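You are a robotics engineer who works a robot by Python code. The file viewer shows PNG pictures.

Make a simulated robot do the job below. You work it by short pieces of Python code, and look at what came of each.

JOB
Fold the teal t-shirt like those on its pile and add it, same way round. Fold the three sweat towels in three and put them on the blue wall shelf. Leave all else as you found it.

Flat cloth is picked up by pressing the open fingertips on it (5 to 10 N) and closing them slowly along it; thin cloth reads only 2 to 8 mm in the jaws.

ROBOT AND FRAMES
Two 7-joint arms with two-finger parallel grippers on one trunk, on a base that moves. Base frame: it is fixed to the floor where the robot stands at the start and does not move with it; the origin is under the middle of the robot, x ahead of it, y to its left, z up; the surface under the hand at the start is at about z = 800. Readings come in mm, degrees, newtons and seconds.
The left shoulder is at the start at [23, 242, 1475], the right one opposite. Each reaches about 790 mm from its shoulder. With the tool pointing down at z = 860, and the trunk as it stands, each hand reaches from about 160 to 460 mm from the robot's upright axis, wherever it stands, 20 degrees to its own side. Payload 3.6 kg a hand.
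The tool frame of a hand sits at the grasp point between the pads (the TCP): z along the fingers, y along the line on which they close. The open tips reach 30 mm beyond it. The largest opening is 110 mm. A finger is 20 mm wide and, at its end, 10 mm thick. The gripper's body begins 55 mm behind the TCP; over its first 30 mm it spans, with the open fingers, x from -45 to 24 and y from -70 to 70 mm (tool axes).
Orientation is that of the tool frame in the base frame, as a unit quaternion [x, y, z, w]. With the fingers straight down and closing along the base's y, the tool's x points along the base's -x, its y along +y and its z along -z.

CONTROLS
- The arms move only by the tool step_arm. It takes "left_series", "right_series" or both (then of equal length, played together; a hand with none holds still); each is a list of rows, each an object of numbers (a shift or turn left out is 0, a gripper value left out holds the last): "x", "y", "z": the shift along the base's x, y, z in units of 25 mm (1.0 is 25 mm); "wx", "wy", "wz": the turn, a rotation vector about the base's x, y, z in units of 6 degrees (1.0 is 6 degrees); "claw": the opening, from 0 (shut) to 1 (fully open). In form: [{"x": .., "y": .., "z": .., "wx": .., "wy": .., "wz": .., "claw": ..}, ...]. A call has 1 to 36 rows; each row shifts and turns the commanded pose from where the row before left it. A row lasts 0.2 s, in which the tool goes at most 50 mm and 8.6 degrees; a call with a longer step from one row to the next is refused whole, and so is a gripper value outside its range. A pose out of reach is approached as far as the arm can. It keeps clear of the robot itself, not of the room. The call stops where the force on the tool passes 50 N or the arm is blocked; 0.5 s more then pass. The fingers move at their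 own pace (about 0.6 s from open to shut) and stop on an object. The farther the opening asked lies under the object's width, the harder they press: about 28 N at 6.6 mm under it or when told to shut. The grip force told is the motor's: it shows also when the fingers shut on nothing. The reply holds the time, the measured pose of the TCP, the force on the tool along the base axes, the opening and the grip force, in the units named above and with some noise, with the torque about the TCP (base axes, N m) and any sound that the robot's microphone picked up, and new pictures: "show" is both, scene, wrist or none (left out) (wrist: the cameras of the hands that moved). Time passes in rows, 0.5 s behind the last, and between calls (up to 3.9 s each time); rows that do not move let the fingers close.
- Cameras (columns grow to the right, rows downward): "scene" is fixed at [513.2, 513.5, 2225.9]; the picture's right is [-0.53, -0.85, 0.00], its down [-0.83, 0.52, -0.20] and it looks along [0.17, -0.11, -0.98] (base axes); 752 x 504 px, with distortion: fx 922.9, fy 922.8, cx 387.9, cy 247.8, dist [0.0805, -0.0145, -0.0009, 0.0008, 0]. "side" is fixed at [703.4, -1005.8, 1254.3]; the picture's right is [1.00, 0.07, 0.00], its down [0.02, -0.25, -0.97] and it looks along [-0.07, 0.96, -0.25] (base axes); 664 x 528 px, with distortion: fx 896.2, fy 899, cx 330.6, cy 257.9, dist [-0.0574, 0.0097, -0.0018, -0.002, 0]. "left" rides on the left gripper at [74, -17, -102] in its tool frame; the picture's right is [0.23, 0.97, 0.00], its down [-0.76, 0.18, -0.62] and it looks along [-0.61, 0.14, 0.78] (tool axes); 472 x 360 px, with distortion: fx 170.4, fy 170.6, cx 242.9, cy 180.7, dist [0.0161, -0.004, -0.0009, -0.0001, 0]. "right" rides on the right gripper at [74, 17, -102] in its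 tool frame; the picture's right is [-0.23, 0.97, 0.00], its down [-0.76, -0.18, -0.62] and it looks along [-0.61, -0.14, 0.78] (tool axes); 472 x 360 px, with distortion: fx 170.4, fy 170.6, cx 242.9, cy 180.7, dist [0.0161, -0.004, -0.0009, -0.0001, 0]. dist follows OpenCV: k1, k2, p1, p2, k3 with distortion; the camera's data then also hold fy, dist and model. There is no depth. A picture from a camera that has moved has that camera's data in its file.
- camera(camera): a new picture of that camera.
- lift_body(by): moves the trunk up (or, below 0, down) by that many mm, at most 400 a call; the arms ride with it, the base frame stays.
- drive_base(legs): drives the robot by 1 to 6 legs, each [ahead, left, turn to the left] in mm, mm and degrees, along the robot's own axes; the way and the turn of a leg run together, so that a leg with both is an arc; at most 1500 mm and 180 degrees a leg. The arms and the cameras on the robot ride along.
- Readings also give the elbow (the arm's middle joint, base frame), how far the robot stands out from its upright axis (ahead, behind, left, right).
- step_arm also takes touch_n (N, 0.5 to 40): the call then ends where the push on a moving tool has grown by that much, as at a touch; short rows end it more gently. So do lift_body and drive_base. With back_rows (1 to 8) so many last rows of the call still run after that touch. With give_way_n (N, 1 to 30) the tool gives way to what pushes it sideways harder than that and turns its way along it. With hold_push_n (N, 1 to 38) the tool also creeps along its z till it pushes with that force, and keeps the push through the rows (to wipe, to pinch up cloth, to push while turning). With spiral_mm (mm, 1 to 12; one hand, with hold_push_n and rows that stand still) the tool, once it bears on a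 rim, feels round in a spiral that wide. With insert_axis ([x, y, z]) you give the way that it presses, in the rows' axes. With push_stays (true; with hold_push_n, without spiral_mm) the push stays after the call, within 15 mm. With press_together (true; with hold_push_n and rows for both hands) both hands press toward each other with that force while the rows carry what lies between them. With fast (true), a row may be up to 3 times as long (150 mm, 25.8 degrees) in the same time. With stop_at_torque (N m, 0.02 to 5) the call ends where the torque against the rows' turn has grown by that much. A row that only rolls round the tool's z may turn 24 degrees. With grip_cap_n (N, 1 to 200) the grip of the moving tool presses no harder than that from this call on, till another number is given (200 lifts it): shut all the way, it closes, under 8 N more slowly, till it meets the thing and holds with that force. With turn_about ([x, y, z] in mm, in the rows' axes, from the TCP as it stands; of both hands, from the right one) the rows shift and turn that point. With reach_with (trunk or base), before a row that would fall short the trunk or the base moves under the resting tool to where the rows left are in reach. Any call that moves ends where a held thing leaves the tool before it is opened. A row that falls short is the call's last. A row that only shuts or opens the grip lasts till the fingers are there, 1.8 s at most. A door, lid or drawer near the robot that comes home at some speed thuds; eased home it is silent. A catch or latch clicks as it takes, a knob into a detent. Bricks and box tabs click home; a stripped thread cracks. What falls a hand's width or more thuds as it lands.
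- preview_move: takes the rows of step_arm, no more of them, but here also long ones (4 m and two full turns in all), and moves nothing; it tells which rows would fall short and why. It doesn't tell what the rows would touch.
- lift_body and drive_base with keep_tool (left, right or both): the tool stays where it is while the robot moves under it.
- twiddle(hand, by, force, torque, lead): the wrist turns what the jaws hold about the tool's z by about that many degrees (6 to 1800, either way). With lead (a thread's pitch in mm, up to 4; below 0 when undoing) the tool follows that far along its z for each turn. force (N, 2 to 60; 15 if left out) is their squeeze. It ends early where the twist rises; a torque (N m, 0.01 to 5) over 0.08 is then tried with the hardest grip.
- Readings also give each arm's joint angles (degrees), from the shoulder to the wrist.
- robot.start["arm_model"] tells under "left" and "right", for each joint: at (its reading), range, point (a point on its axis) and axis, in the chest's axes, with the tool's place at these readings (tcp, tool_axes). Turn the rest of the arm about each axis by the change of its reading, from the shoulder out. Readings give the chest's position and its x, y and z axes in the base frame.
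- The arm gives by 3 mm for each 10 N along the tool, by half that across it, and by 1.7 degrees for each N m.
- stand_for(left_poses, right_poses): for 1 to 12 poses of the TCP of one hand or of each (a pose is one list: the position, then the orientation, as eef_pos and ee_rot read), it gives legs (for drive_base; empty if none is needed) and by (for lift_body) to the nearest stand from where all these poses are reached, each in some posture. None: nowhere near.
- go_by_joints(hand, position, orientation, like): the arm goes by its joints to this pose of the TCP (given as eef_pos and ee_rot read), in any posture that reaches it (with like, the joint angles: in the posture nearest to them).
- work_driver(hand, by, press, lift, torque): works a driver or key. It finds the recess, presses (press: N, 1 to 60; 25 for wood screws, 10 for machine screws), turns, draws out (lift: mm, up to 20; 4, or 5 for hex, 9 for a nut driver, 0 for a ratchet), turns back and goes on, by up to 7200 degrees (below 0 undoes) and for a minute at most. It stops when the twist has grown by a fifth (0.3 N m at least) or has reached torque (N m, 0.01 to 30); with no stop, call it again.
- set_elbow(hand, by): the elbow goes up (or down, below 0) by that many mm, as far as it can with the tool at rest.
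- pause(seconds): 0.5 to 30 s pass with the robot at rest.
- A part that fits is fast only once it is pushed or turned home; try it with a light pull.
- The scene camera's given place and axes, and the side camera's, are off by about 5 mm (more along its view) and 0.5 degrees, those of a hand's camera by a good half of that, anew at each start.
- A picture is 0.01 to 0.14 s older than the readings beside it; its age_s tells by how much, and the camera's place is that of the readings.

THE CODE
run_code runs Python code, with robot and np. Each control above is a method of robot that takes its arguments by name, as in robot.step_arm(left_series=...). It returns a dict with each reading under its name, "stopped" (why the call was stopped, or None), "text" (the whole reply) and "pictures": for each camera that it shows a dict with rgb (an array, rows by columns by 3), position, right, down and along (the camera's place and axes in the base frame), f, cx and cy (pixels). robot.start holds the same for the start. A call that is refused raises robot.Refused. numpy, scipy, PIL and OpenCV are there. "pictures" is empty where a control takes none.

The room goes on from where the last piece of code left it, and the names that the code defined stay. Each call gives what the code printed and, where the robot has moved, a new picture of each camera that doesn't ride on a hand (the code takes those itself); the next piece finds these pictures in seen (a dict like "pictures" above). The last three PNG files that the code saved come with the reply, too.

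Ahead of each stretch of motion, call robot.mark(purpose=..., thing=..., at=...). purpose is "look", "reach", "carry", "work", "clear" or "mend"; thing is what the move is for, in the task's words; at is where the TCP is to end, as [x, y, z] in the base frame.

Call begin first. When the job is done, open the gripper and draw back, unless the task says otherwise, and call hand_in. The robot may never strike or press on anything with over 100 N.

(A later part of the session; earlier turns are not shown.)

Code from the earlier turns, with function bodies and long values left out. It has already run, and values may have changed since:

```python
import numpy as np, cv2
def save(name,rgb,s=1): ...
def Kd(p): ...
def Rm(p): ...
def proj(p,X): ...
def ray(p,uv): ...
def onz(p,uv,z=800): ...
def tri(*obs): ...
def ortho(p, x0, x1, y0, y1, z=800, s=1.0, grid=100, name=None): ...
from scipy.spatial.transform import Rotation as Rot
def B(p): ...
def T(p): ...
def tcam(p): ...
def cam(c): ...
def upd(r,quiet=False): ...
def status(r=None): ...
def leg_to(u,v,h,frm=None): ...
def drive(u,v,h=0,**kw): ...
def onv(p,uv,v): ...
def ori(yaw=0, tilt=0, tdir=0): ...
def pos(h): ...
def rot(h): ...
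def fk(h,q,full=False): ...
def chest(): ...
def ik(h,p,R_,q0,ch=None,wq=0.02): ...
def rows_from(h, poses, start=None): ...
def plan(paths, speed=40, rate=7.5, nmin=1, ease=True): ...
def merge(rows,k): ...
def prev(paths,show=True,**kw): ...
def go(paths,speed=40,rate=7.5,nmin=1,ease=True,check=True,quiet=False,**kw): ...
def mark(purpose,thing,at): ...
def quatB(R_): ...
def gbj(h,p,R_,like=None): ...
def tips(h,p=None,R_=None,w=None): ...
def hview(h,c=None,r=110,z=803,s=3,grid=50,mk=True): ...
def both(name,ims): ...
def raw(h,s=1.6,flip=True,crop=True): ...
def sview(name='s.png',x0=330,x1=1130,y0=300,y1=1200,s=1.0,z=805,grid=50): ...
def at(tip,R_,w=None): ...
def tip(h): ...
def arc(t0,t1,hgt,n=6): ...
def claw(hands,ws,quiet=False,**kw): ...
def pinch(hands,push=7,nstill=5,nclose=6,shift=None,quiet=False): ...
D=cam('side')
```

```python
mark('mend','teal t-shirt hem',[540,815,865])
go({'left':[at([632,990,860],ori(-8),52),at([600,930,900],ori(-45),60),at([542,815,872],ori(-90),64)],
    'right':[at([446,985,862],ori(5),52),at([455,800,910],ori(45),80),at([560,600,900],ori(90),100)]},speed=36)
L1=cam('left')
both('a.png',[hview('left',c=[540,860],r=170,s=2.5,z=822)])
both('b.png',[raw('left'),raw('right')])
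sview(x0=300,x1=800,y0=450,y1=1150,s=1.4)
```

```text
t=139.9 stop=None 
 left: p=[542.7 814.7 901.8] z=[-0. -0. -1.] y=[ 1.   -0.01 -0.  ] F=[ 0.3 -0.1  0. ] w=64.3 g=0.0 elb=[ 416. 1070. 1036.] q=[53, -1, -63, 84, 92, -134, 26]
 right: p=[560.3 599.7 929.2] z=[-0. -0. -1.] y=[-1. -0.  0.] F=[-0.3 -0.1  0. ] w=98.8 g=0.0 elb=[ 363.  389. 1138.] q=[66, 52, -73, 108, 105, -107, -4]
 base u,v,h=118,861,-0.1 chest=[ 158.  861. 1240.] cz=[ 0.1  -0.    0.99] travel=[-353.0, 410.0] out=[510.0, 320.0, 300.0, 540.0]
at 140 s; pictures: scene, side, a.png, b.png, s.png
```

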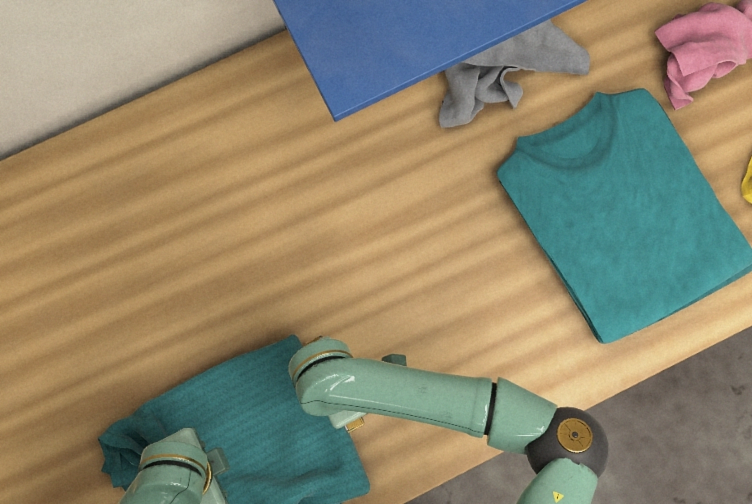

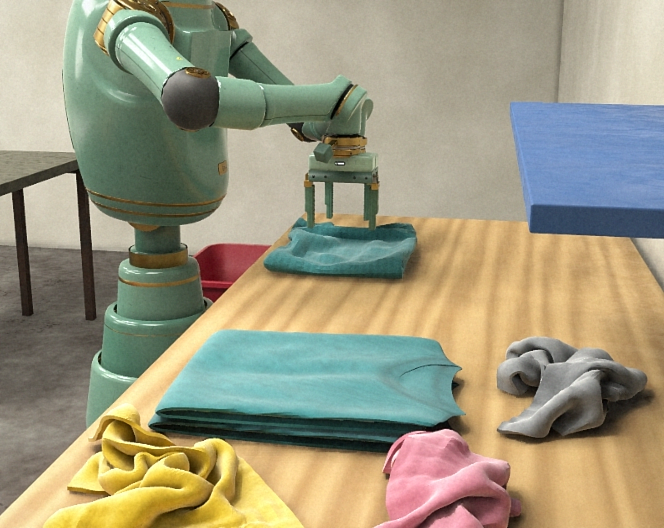

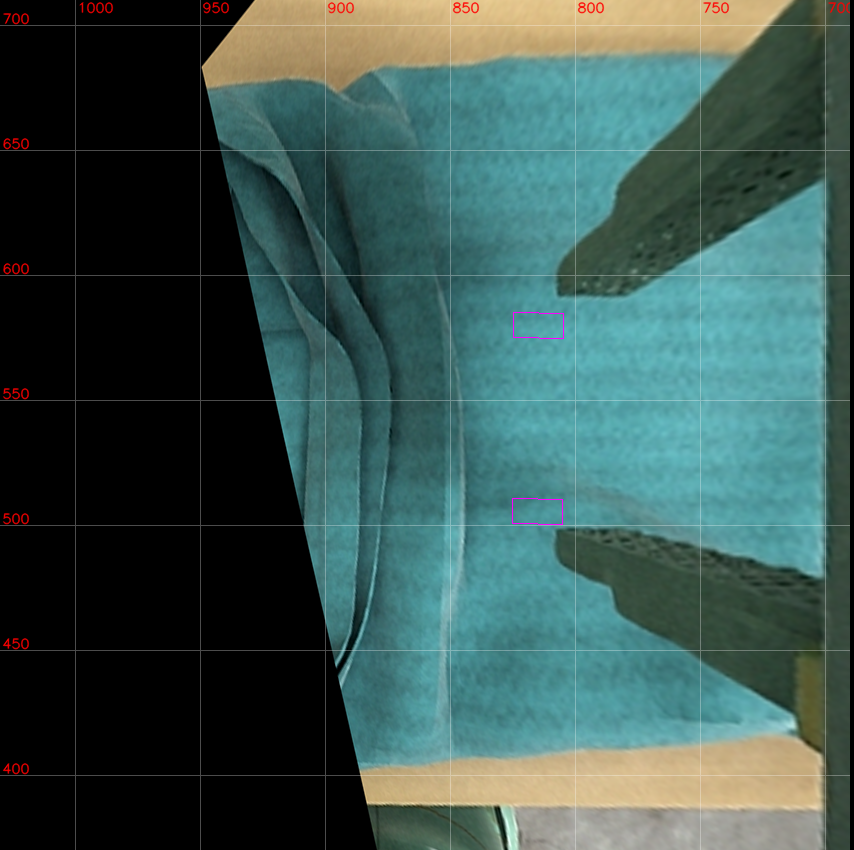

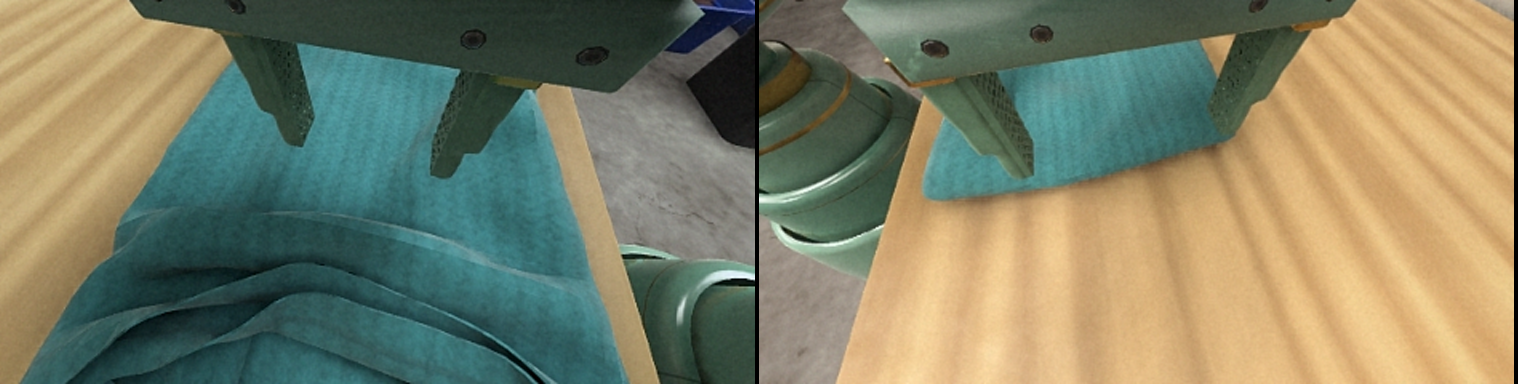

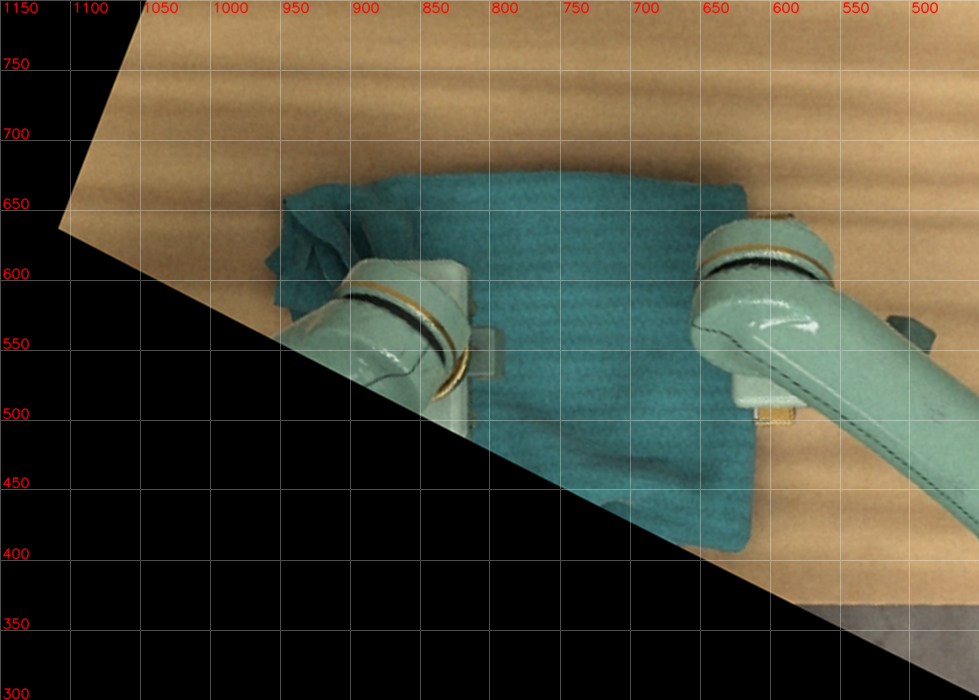

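```python
mark('mend','teal t-shirt hem',[542,965,852])
go({'left':[at([542,818,835],ori(-90),64)],'right':[at([550,640,860],ori(90),100),at([542,664,822],ori(90),100)]} if False else
   {'left':[at([542,816,855],ori(-90),64),at([542,820,826],ori(-90),64)],'right':[at([550,640,862],ori(90),100),at([542,664,822],ori(90),100)]},speed=20,quiet=True)
upd(robot.step_arm(right_series=[dict(x=0.0)]*6,hold_push_n=3,push_stays=True))
go({'left':[at([542,850,820],ori(-90)),at([542,900,819],ori(-90)),at([542,960,818],ori(-90))]},speed=14)
both('a.png',[hview('left',c=[540,900],r=170,s=2.5,z=818)])
both('b.png',[raw('left'),raw('right')])
sview(x0=300,x1=800,y0=450,y1=1150,s=1.4)
```

```text
t=143.3 stop=None 
 left: p=[541.4 820.  856.2] z=[-0. -0. -1.] y=[ 1.  0. -0.] F=[-0.3 -0.1  0.5] w=64.3 g=0.0 elb=[ 401. 1072. 1019.] q=[49, -1, -64, 80, 82, -124, 18]
 right: p=[542.  664.7 846.5] z=[ 0. -0. -1.] y=[-1.  0. -0.] F=[0.  0.  0.5] w=98.8 g=0.1 elb=[ 376.  433. 1086.] q=[58, 42, -77, 103, 90, -100, 1]
 base u,v,h=118,861,-0.1 chest=[ 158.  861. 1240.] cz=[ 0.1  -0.    0.99] travel=[-353.0, 410.0] out=[490.0, 320.0, 300.0, 500.0]
t=146.3 stop=None 
 left: p=[541.6 960.4 848.6] z=[ 0.01 -0.   -1.  ] y=[1.   0.   0.01] F=[ 0.  -0.4 -0.1] w=64.3 g=0.1 elb=[ 373. 1195. 1010.] q=[43, 22, -58, 98, 86, -124, 12]
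 right: p=[542.  664.6 841.2] z=[ 0. -0. -1.] y=[-1. -0. -0.] F=[-0.4 -0.3  2.2] w=98.8 g=0.1 elb=[ 375.  434. 1084.] q=[57, 41, -77, 102, 89, -99, 0]
 base u,v,h=118,861,-0.1 chest=[ 158.  862. 1240.] cz=[ 0.1  -0.    0.99] travel=[-353.0, 410.0] out=[490.0, 320.0, 410.0, 500.0]
at 146 s; pictures: scene, side, a.png, b.png, s.png
```

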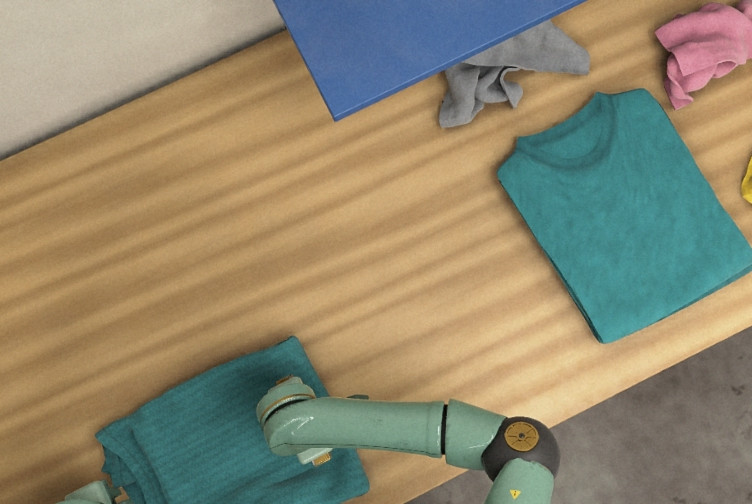

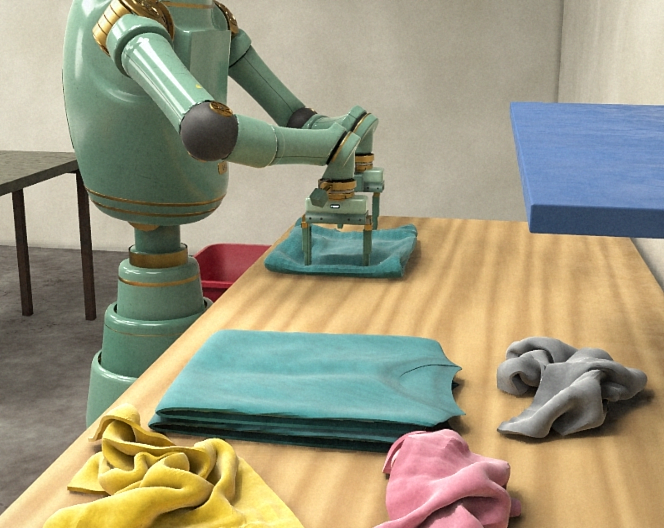

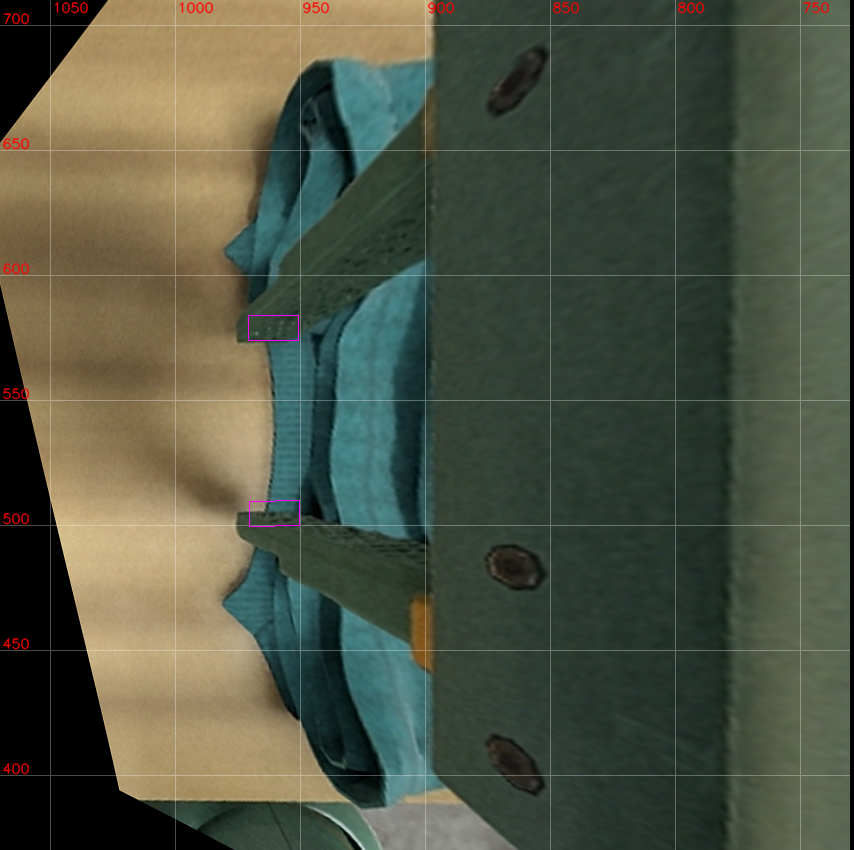

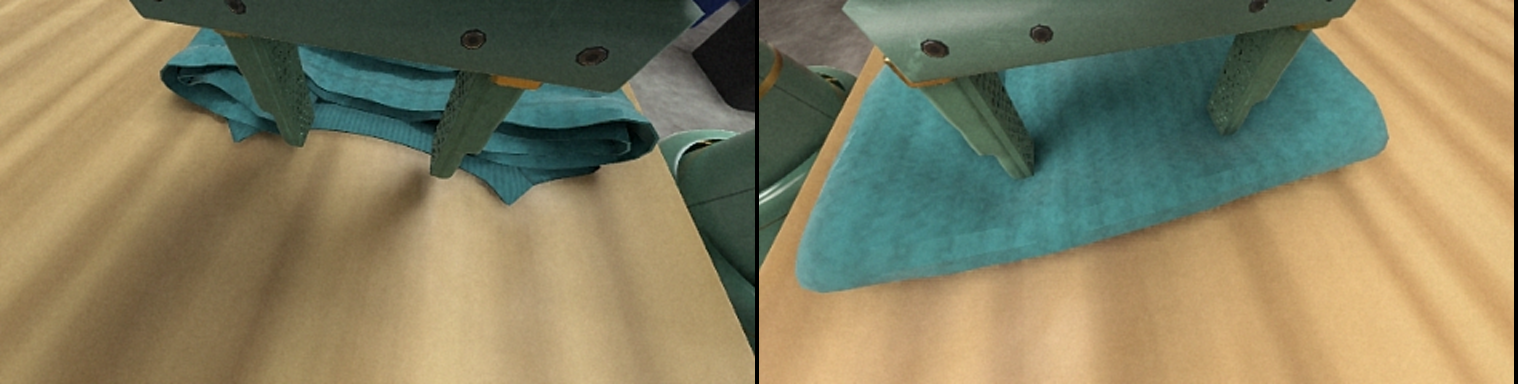

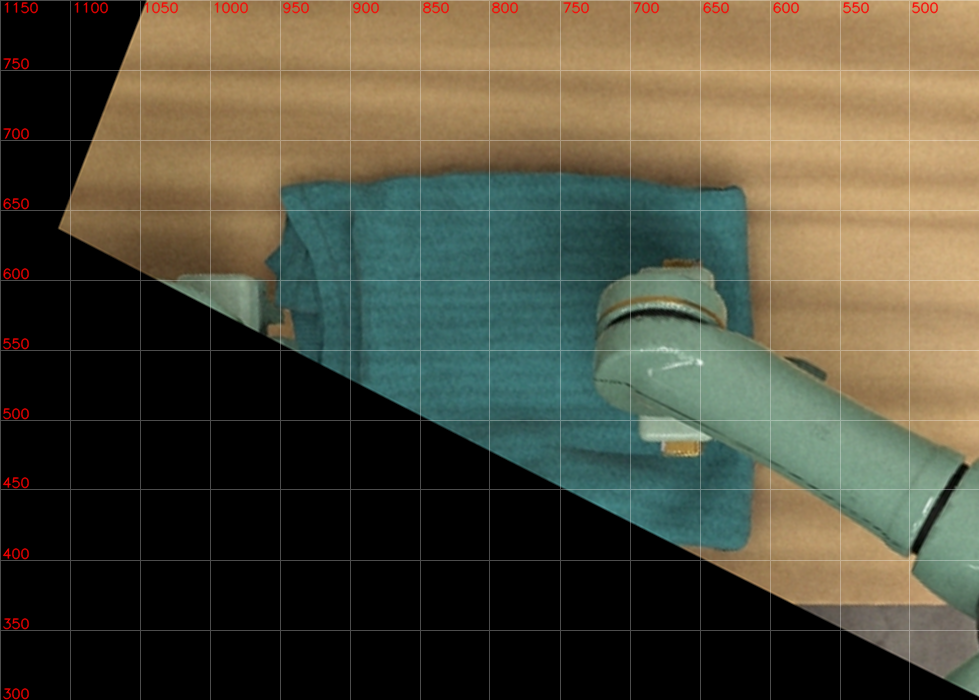

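```python
mark('work','teal t-shirt',[393,740,845])
go({'left':[at([542,950,858],ori(-90),80),at([541,885,860],ori(-90),100),at([541,872,828],ori(-90),100)]},speed=24,quiet=True)
upd(robot.step_arm(left_series=[dict(x=0.0)]*6,right_series=[dict(x=0.0)]*6,hold_push_n=3.5))
a=[raw('left'),raw('right')]
PL0,PR0=pos('left'),pos('right'); M0=(PL0+PR0)/2
def swivel(angs,mids):
    out={'left':[],'right':[]}
    for an,m in zip(angs,mids):
        Rz=Rot.from_euler('z',an,degrees=True)
        for h,p0,y0 in (('left',PL0,-90),('right',PR0,90)):
            p=Rz.apply(p0-M0)+np.array([m[0],m[1],M0[2]]); p[2]=pos(h)[2]
            out[h].append((p,ori(y0+an)))
    return out
prev(swivel([20,45,70,90],[(545,765),(545,755),(525,745),(497,740)]))
go(swivel([10,20],[(543,767),(545,765)]),speed=12,rate=4,hold_push_n=3.5)
both('a.png',a); both('b.png',[raw('left'),raw('right')])
```

```text
t=149.7 stop=None 
 left: p=[540.4 872.1 851.1] z=[ 0.  0. -1.] y=[ 1. -0.  0.] F=[-0.1 -0.4  1. ] w=100.4 g=0.0 elb=[ 394. 1120. 1012.] q=[47, 8, -63, 88, 84, -125, 17]
 right: p=[541.8 664.7 840.1] z=[ 0. -0. -1.] y=[-1. -0. -0.] F=[-0.1 -0.6  3.2] w=98.8 g=0.3 elb=[ 375.  435. 1084.] q=[57, 41, -77, 102, 89, -99, 0]
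 base u,v,h=118,861,-0.1 chest=[ 158.  862. 1241.] cz=[ 0.1  -0.    0.99] travel=[-353.0, 410.0] out=[490.0, 320.0, 330.0, 500.0]
preview N=14 k=1: every row is in reach
t=151.7 stop=None 
 left: p=[509.9 861.5 847.4] z=[-0.01  0.   -1.  ] y=[ 0.94  0.34 -0.  ] F=[0.1 0.4 0.7] w=100.2 g=0.0 elb=[ 383. 1119. 1002.] q=[44, 8, -65, 92, 84, -128, 43]
 right: p=[581.2 667.6 839.6] z=[-0.  0. -1.] y=[-0.94 -0.33  0.  ] F=[-1.6 -0.3  3.7] w=98.6 g=0.0 elb=[ 393.  454. 1084.] q=[59, 37, -76, 92, 91, -98, -26]
 base u,v,h=118,861,-0.1 chest=[ 158.  861. 1241.] cz=[ 0.1  -0.    0.99] travel=[-353.0, 410.0] out=[530.0, 320.0, 320.0, 480.0]
at 152 s; pictures: scene, side, a.png, b.png
```

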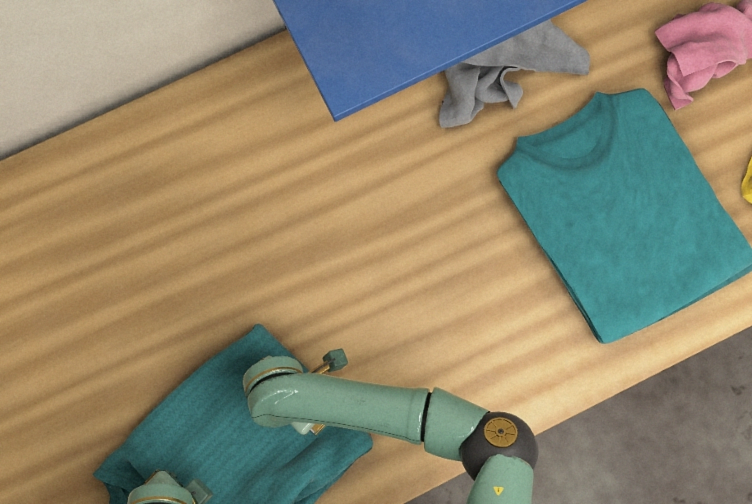

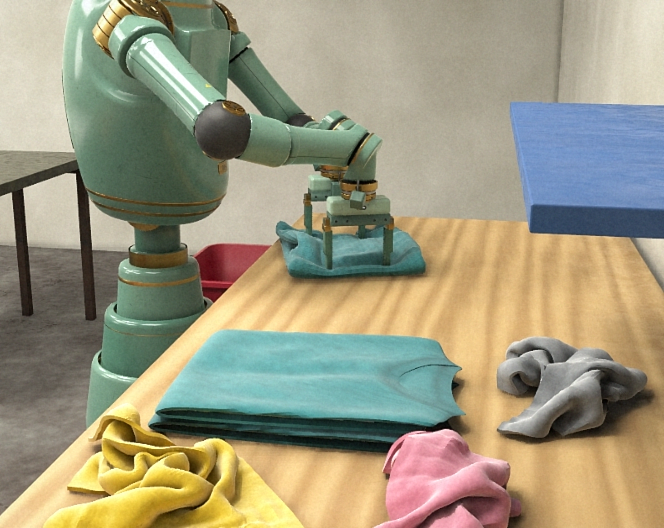

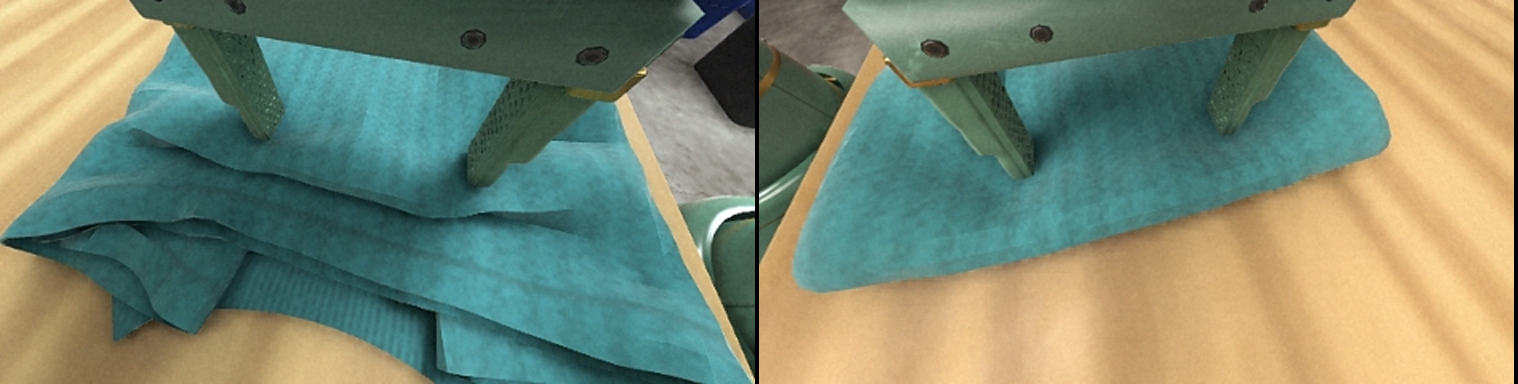

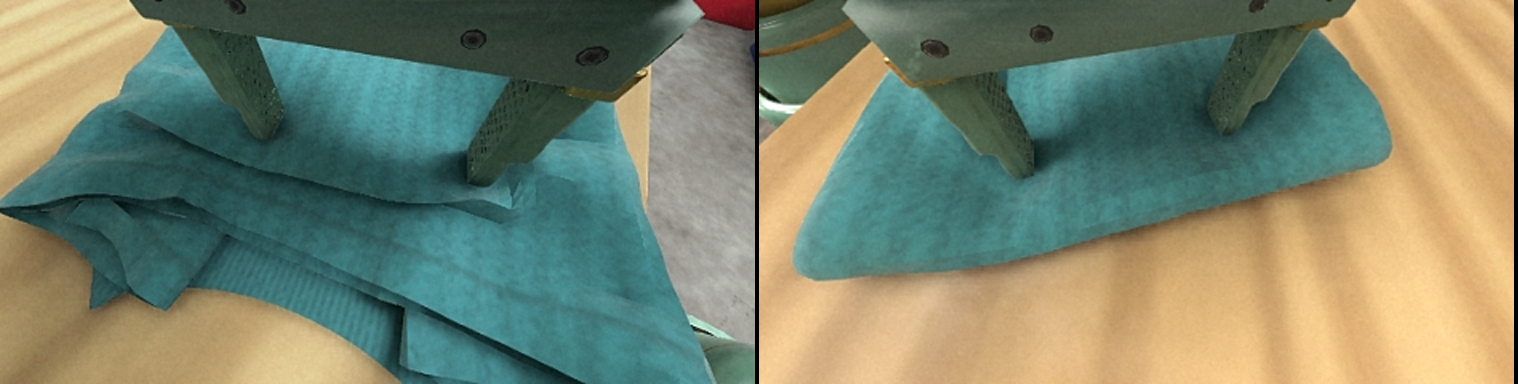

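```python
upd(robot.step_arm(left_series=[dict(z=-0.12),dict(z=-0.08)]+[dict(x=0.0)]*3,right_series=[dict(x=0.0)]*5,hold_push_n=3.5))
go(swivel([35,50,65,80,92],[(547,760),(545,755),(535,750),(515,745),(497,740)]),speed=14,rate=4.5,hold_push_n=3.5)
both('b.png',[raw('left'),raw('right')])
sview(x0=300,x1=800,y0=450,y1=1150,s=1.4)
D=cam('side'); save('c.png',D['rgb'][170:300,200:440],5)
```

```text
t=155.1 stop=None 
 left: p=[509.9 861.6 841.6] z=[-0.  0. -1.] y=[ 0.94  0.34 -0.  ] F=[ 0.1 -0.2  3.6] w=99.4 g=0.0 elb=[ 381. 1118. 1000.] q=[44, 8, -65, 92, 82, -126, 41]
 right: p=[581.1 667.7 839.8] z=[-0.    0.01 -1.  ] y=[-0.94 -0.33 -0.  ] F=[-1.3 -0.3  3.4] w=98.6 g=0.1 elb=[ 393.  454. 1084.] q=[59, 37, -76, 92, 91, -98, -26]
 base u,v,h=118,861,-0.1 chest=[ 157.  862. 1241.] cz=[ 0.1  -0.    0.99] travel=[-353.0, 410.0] out=[530.0, 320.0, 320.0, 480.0]
t=159.2 stop=None 
 left: p=[393.2 735.8 841.2] z=[ 0.  0. -1.] y=[-0.04  1.    0.  ] F=[1.5 1.2 3.2] w=99.4 g=0.1 elb=[ 323. 1011.  976.] q=[33, -12, -72, 88, 74, -135, 131]
 right: p=[601.2 743.7 839.1] z=[ 0.01  0.   -1.  ] y=[ 0.03 -1.   -0.  ] F=[ 0.1 -1.2  3.7] w=98.6 g=0.0 elb=[ 423.  519. 1075.] q=[61, 24, -77, 83, 90, -101, -94]
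 base u,v,h=118,861,-0.1 chest=[ 158.  861. 1241.] cz=[ 0.1  -0.    0.99] travel=[-353.0, 410.0] out=[580.0, 320.0, 300.0, 410.0]
at 160 s; pictures: scene, side, b.png, s.png, c.png
```

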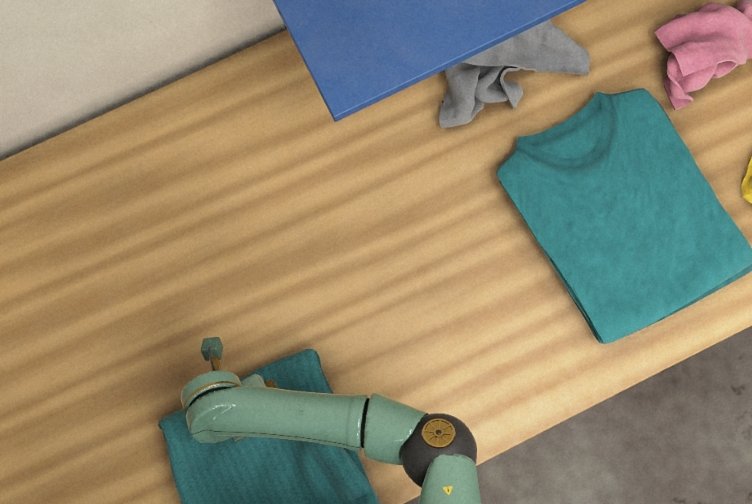

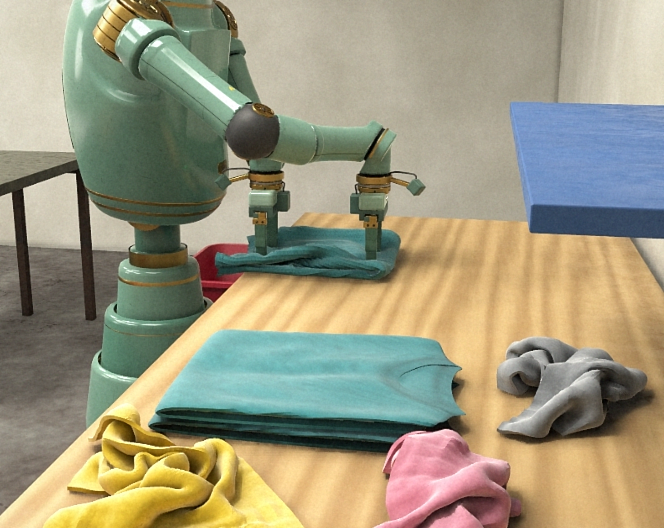

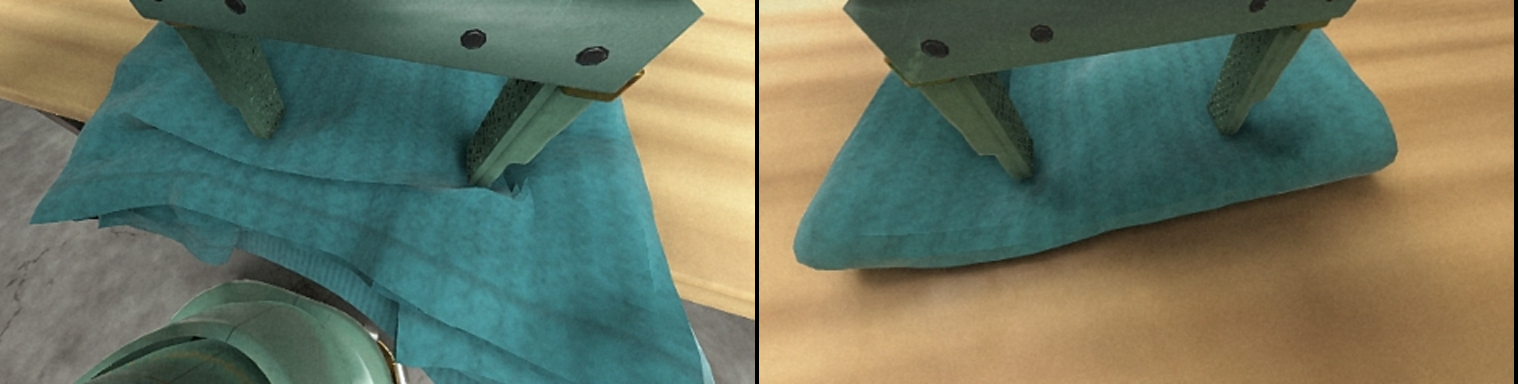

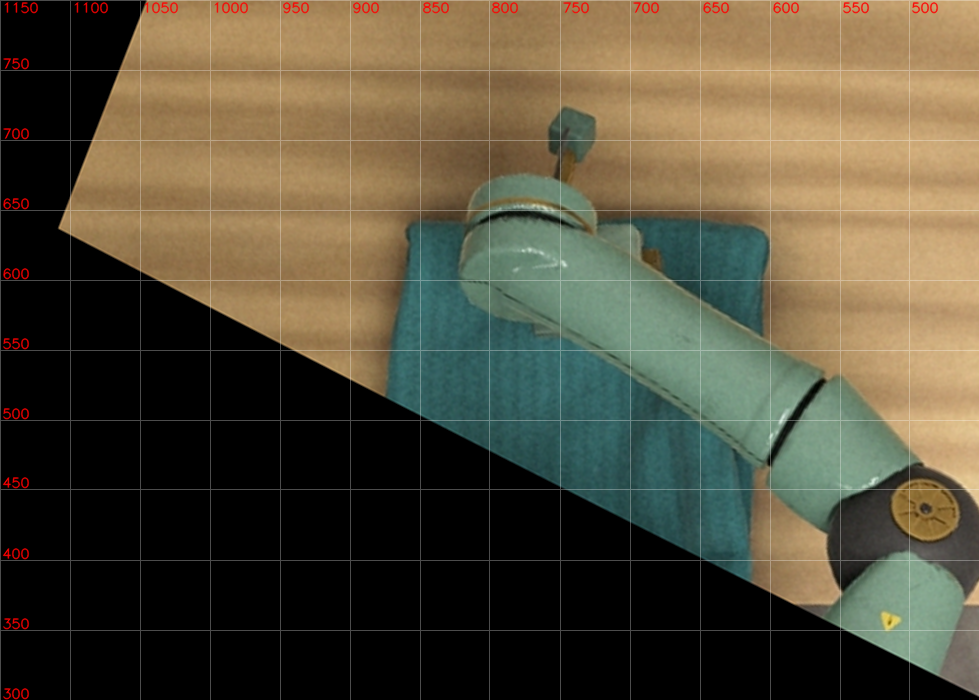

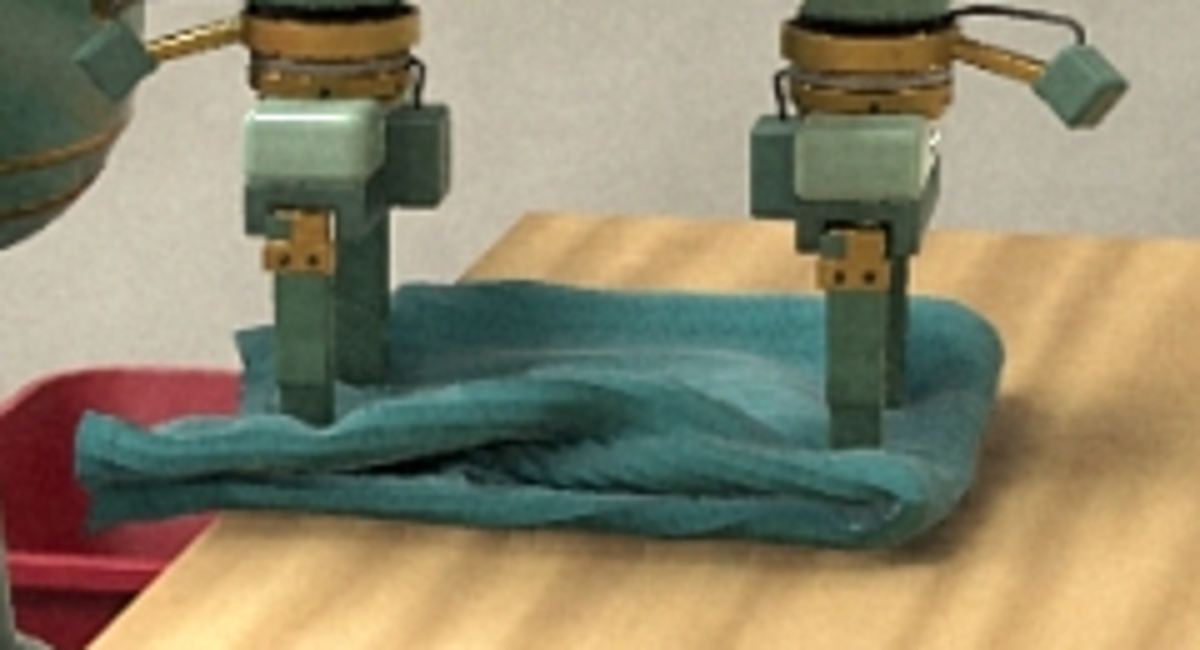

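```python
mark('reach','teal t-shirt',[335,742,818])
pa={'left':[at([395,737,865],ori(0),100),at([470,860,910],ori(-45,15,0),90),at([575,966,905],ori(-90,55,0),80)],
    'right':[at([601,744,865],ori(180),100),at([600,745,910],ori(135,15,0),90),at([575,756,905],ori(90,55,0),80)]}
go(pa,speed=36)
drive(-150,742,0)
both('b.png',[raw('left',crop=False,flip=False),raw('right',crop=False,flip=False)])
both('a.png',[hview('left',c=[420,742],r=200,s=2,z=812),hview('right',c=[420,742],r=200,s=2,z=812)])
sview(x0=300,x1=800,y0=450,y1=1150,s=1.4)
```

```text
t=164.0 stop=None 
 left: p=[550.4 966.2 921.7] z=[ 0.81  0.   -0.58] y=[0.58 0.   0.81] F=[-1.  -0.1  1. ] w=79.4 g=0.1 elb=[ 417. 1247. 1095.] q=[66, 33, -105, 125, 35, -113, 50]
 right: p=[549.5 756.  921.3] z=[ 0.82  0.   -0.57] y=[-0.57 -0.01 -0.82] F=[-0.2 -0.8 -1.4] w=79.7 g=0.0 elb=[ 347.  470. 1022.] q=[43, 34, -81, 125, 22, -108, 26]
 base u,v,h=118,861,-0.1 chest=[ 158.  862. 1240.] cz=[ 0.1  -0.    0.99] travel=[-353.0, 410.0] out=[490.0, 320.0, 450.0, 450.0]
t=166.2 stop=None 
 left: p=[279.7 848.2 921.3] z=[ 0.81  0.   -0.58] y=[0.58 0.   0.81] F=[-0.3  0.3  0.6] w=79.4 g=0.0 elb=[ 147. 1129. 1095.] q=[66, 33, -105, 125, 35, -113, 50]
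 right: p=[279.1 638.5 921.1] z=[ 0.82  0.   -0.57] y=[-0.57 -0.01 -0.82] F=[-0.3 -0.6 -1.5] w=79.7 g=0.0 elb=[  76.  352. 1022.] q=[43, 34, -81, 125, 22, -108, 26]
 base u,v,h=-153,745,0.0 chest=[-112.  744. 1240.] cz=[ 0.11 -0.    0.99] travel=[-353.0, 410.0] out=[490.0, 300.0, 450.0, 450.0]
at 166 s; pictures: scene, side, b.png, a.png, s.png
```

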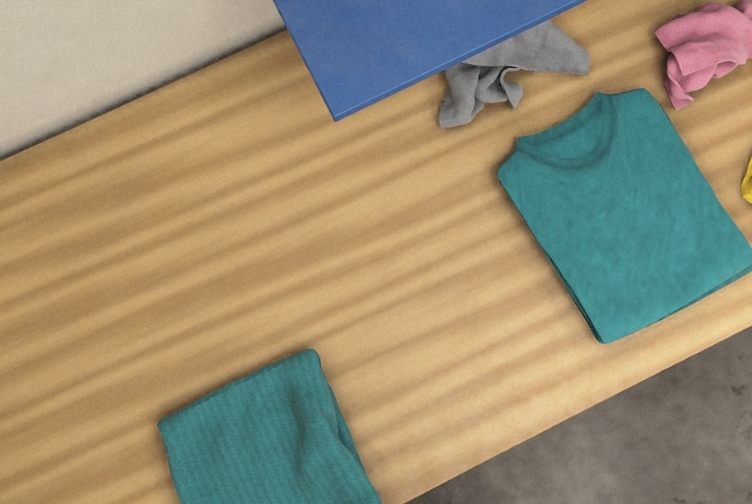

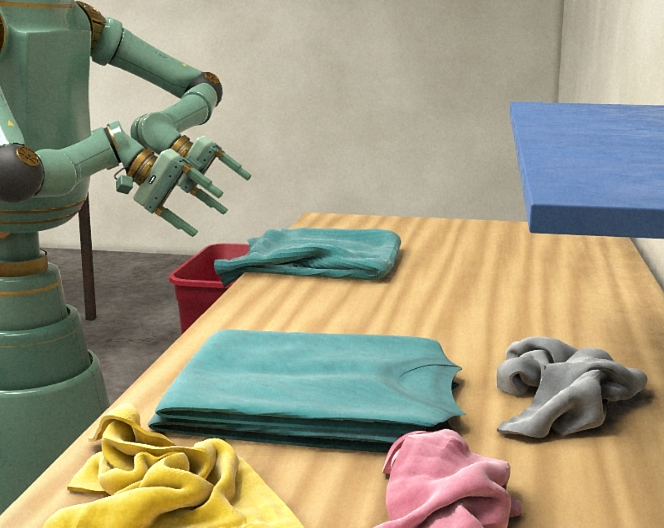

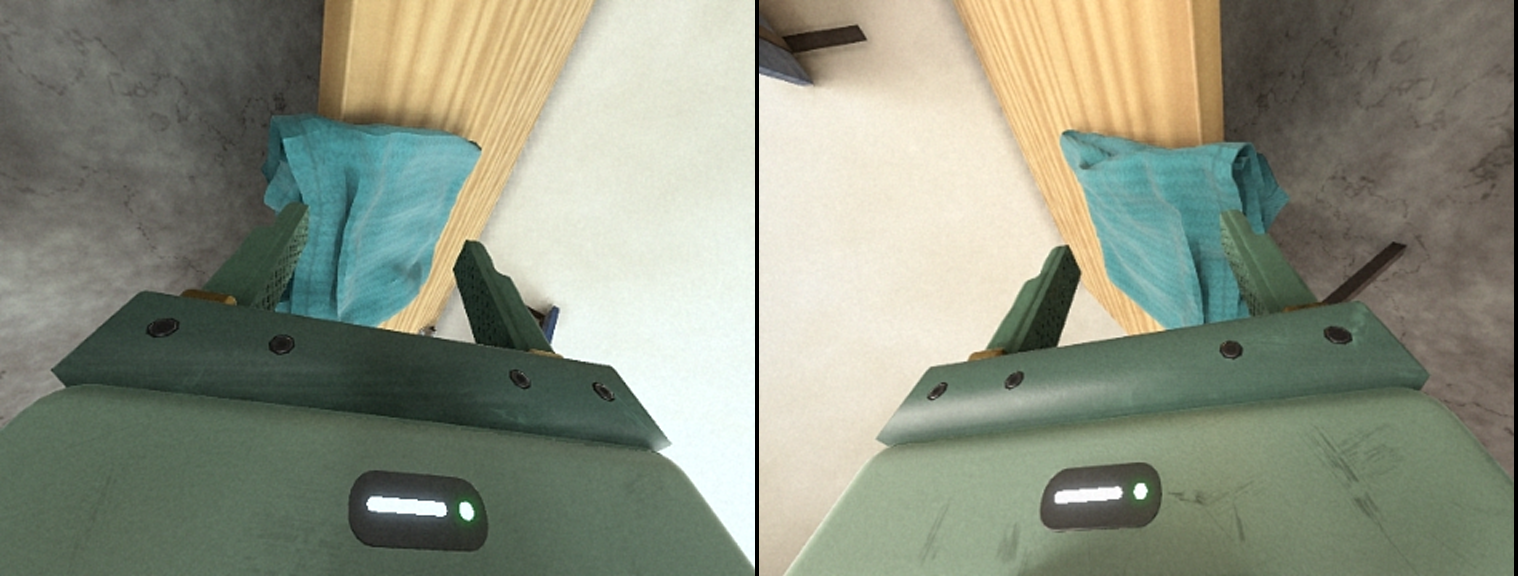

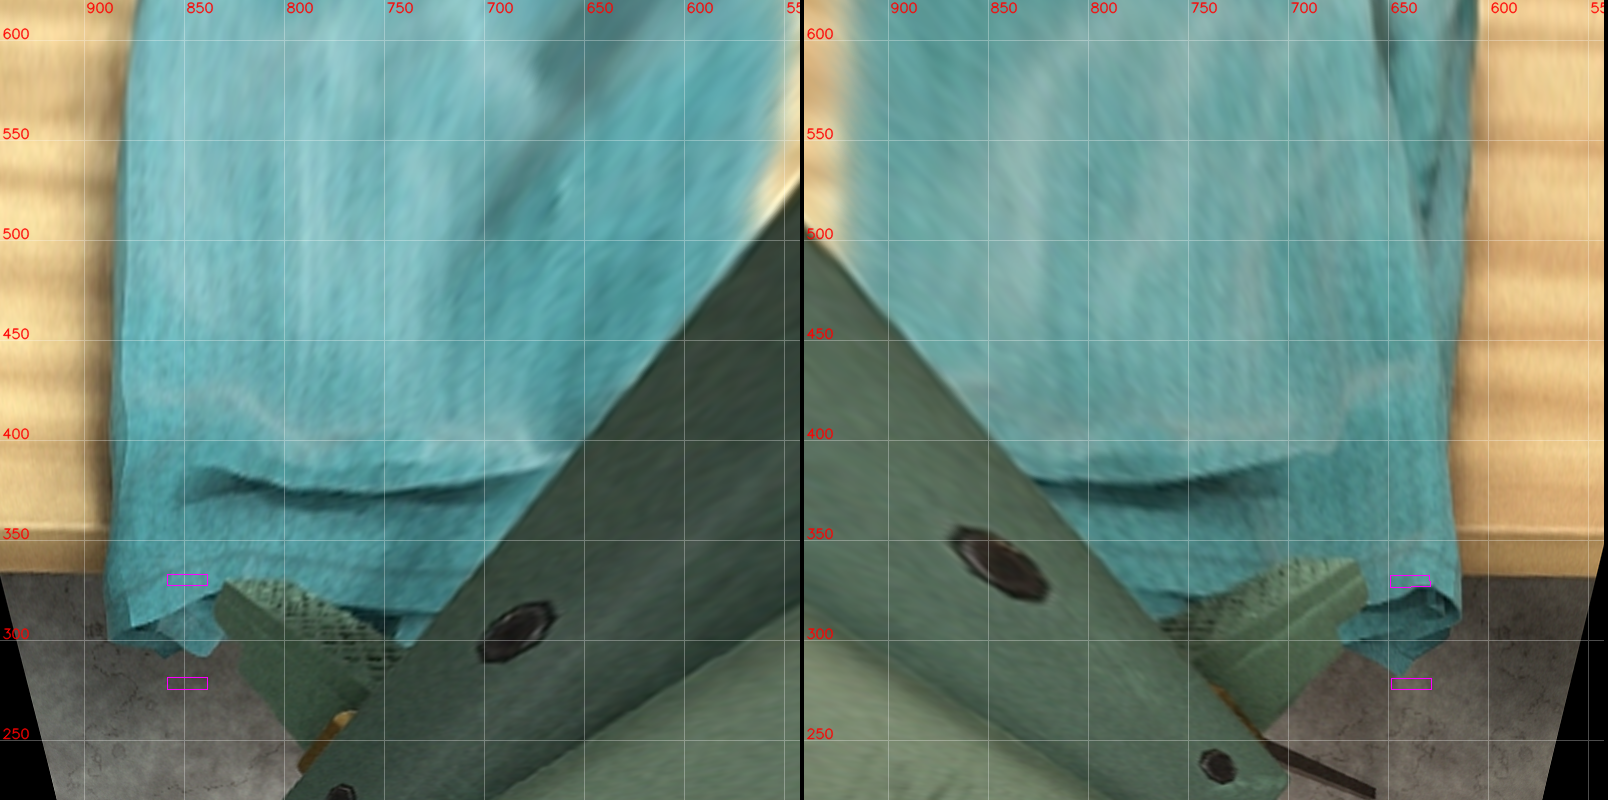

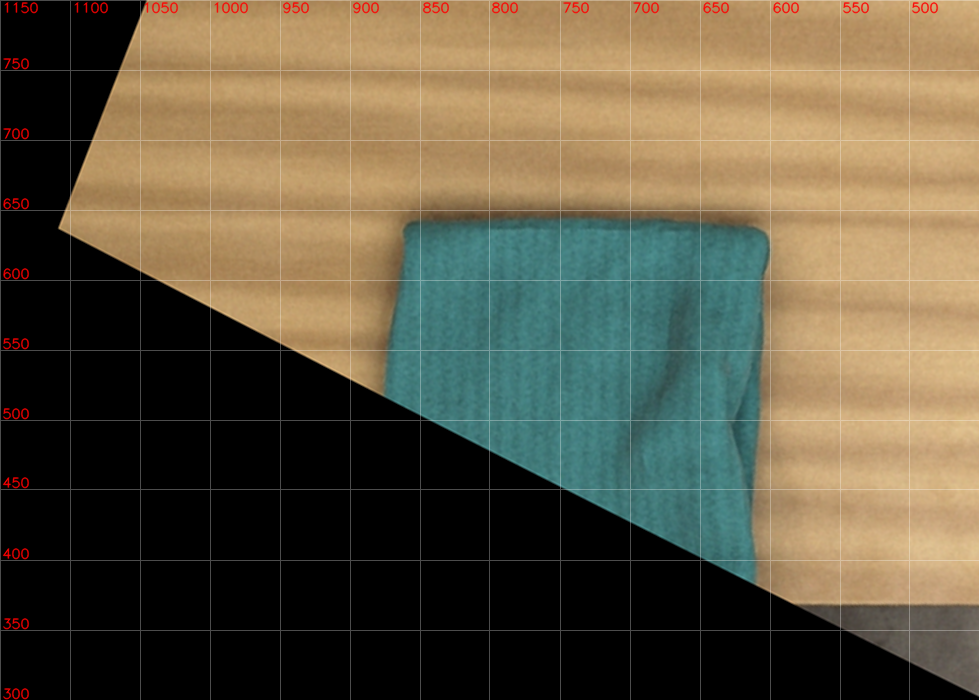

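```python
pa={'left':[at([280,848,860],ori(-90,68,0),86),at([278,848,806],ori(-90,78,0),90)],
    'right':[at([280,648,860],ori(90,68,0),86),at([278,650,806],ori(90,78,0),90)]}
prev({'left':pa['left']+[at([348,848,810],ori(-90,78,0))],'right':pa['right']+[at([348,650,810],ori(90,78,0))]})
go(pa,speed=28)
def sidev(h,s=2.2):
    p=cam(h); a=np.ascontiguousarray(p['rgb'][:230]); a=cv2.resize(a,None,fx=s,fy=s,interpolation=cv2.INTER_CUBIC)
    return np.ascontiguousarray(np.rot90(a,1 if h=='left' else -1))
both('b.png',[sidev('left'),sidev('right')])
D=cam('side'); save('c.png',D['rgb'][190:330,100:340],5)
```

```text
preview N=7 k=1: every row is in reach
t=168.0 stop=None 
 left: p=[248.  847.1 812.4] z=[ 0.98 -0.   -0.21] y=[ 0.21 -0.    0.98] F=[-1.3  0.2  0.7] w=89.4 g=0.2 elb=[ 103. 1084. 1014.] q=[50, 23, -119, 98, -1, -118, 71]
 right: p=[247.1 650.1 813.1] z=[ 0.98  0.   -0.21] y=[-0.21  0.   -0.98] F=[-0.3 -1.  -1.8] w=89.1 g=0.0 elb=[ 39. 390. 978.] q=[34, 26, -98, 97, -22, -101, 51]
 base u,v,h=-153,745,0.0 chest=[-113.  743. 1240.] cz=[ 0.1  -0.    0.99] travel=[-353.0, 410.0] out=[440.0, 300.0, 410.0, 420.0]
at 168 s; pictures: scene, side, b.png, c.png
```

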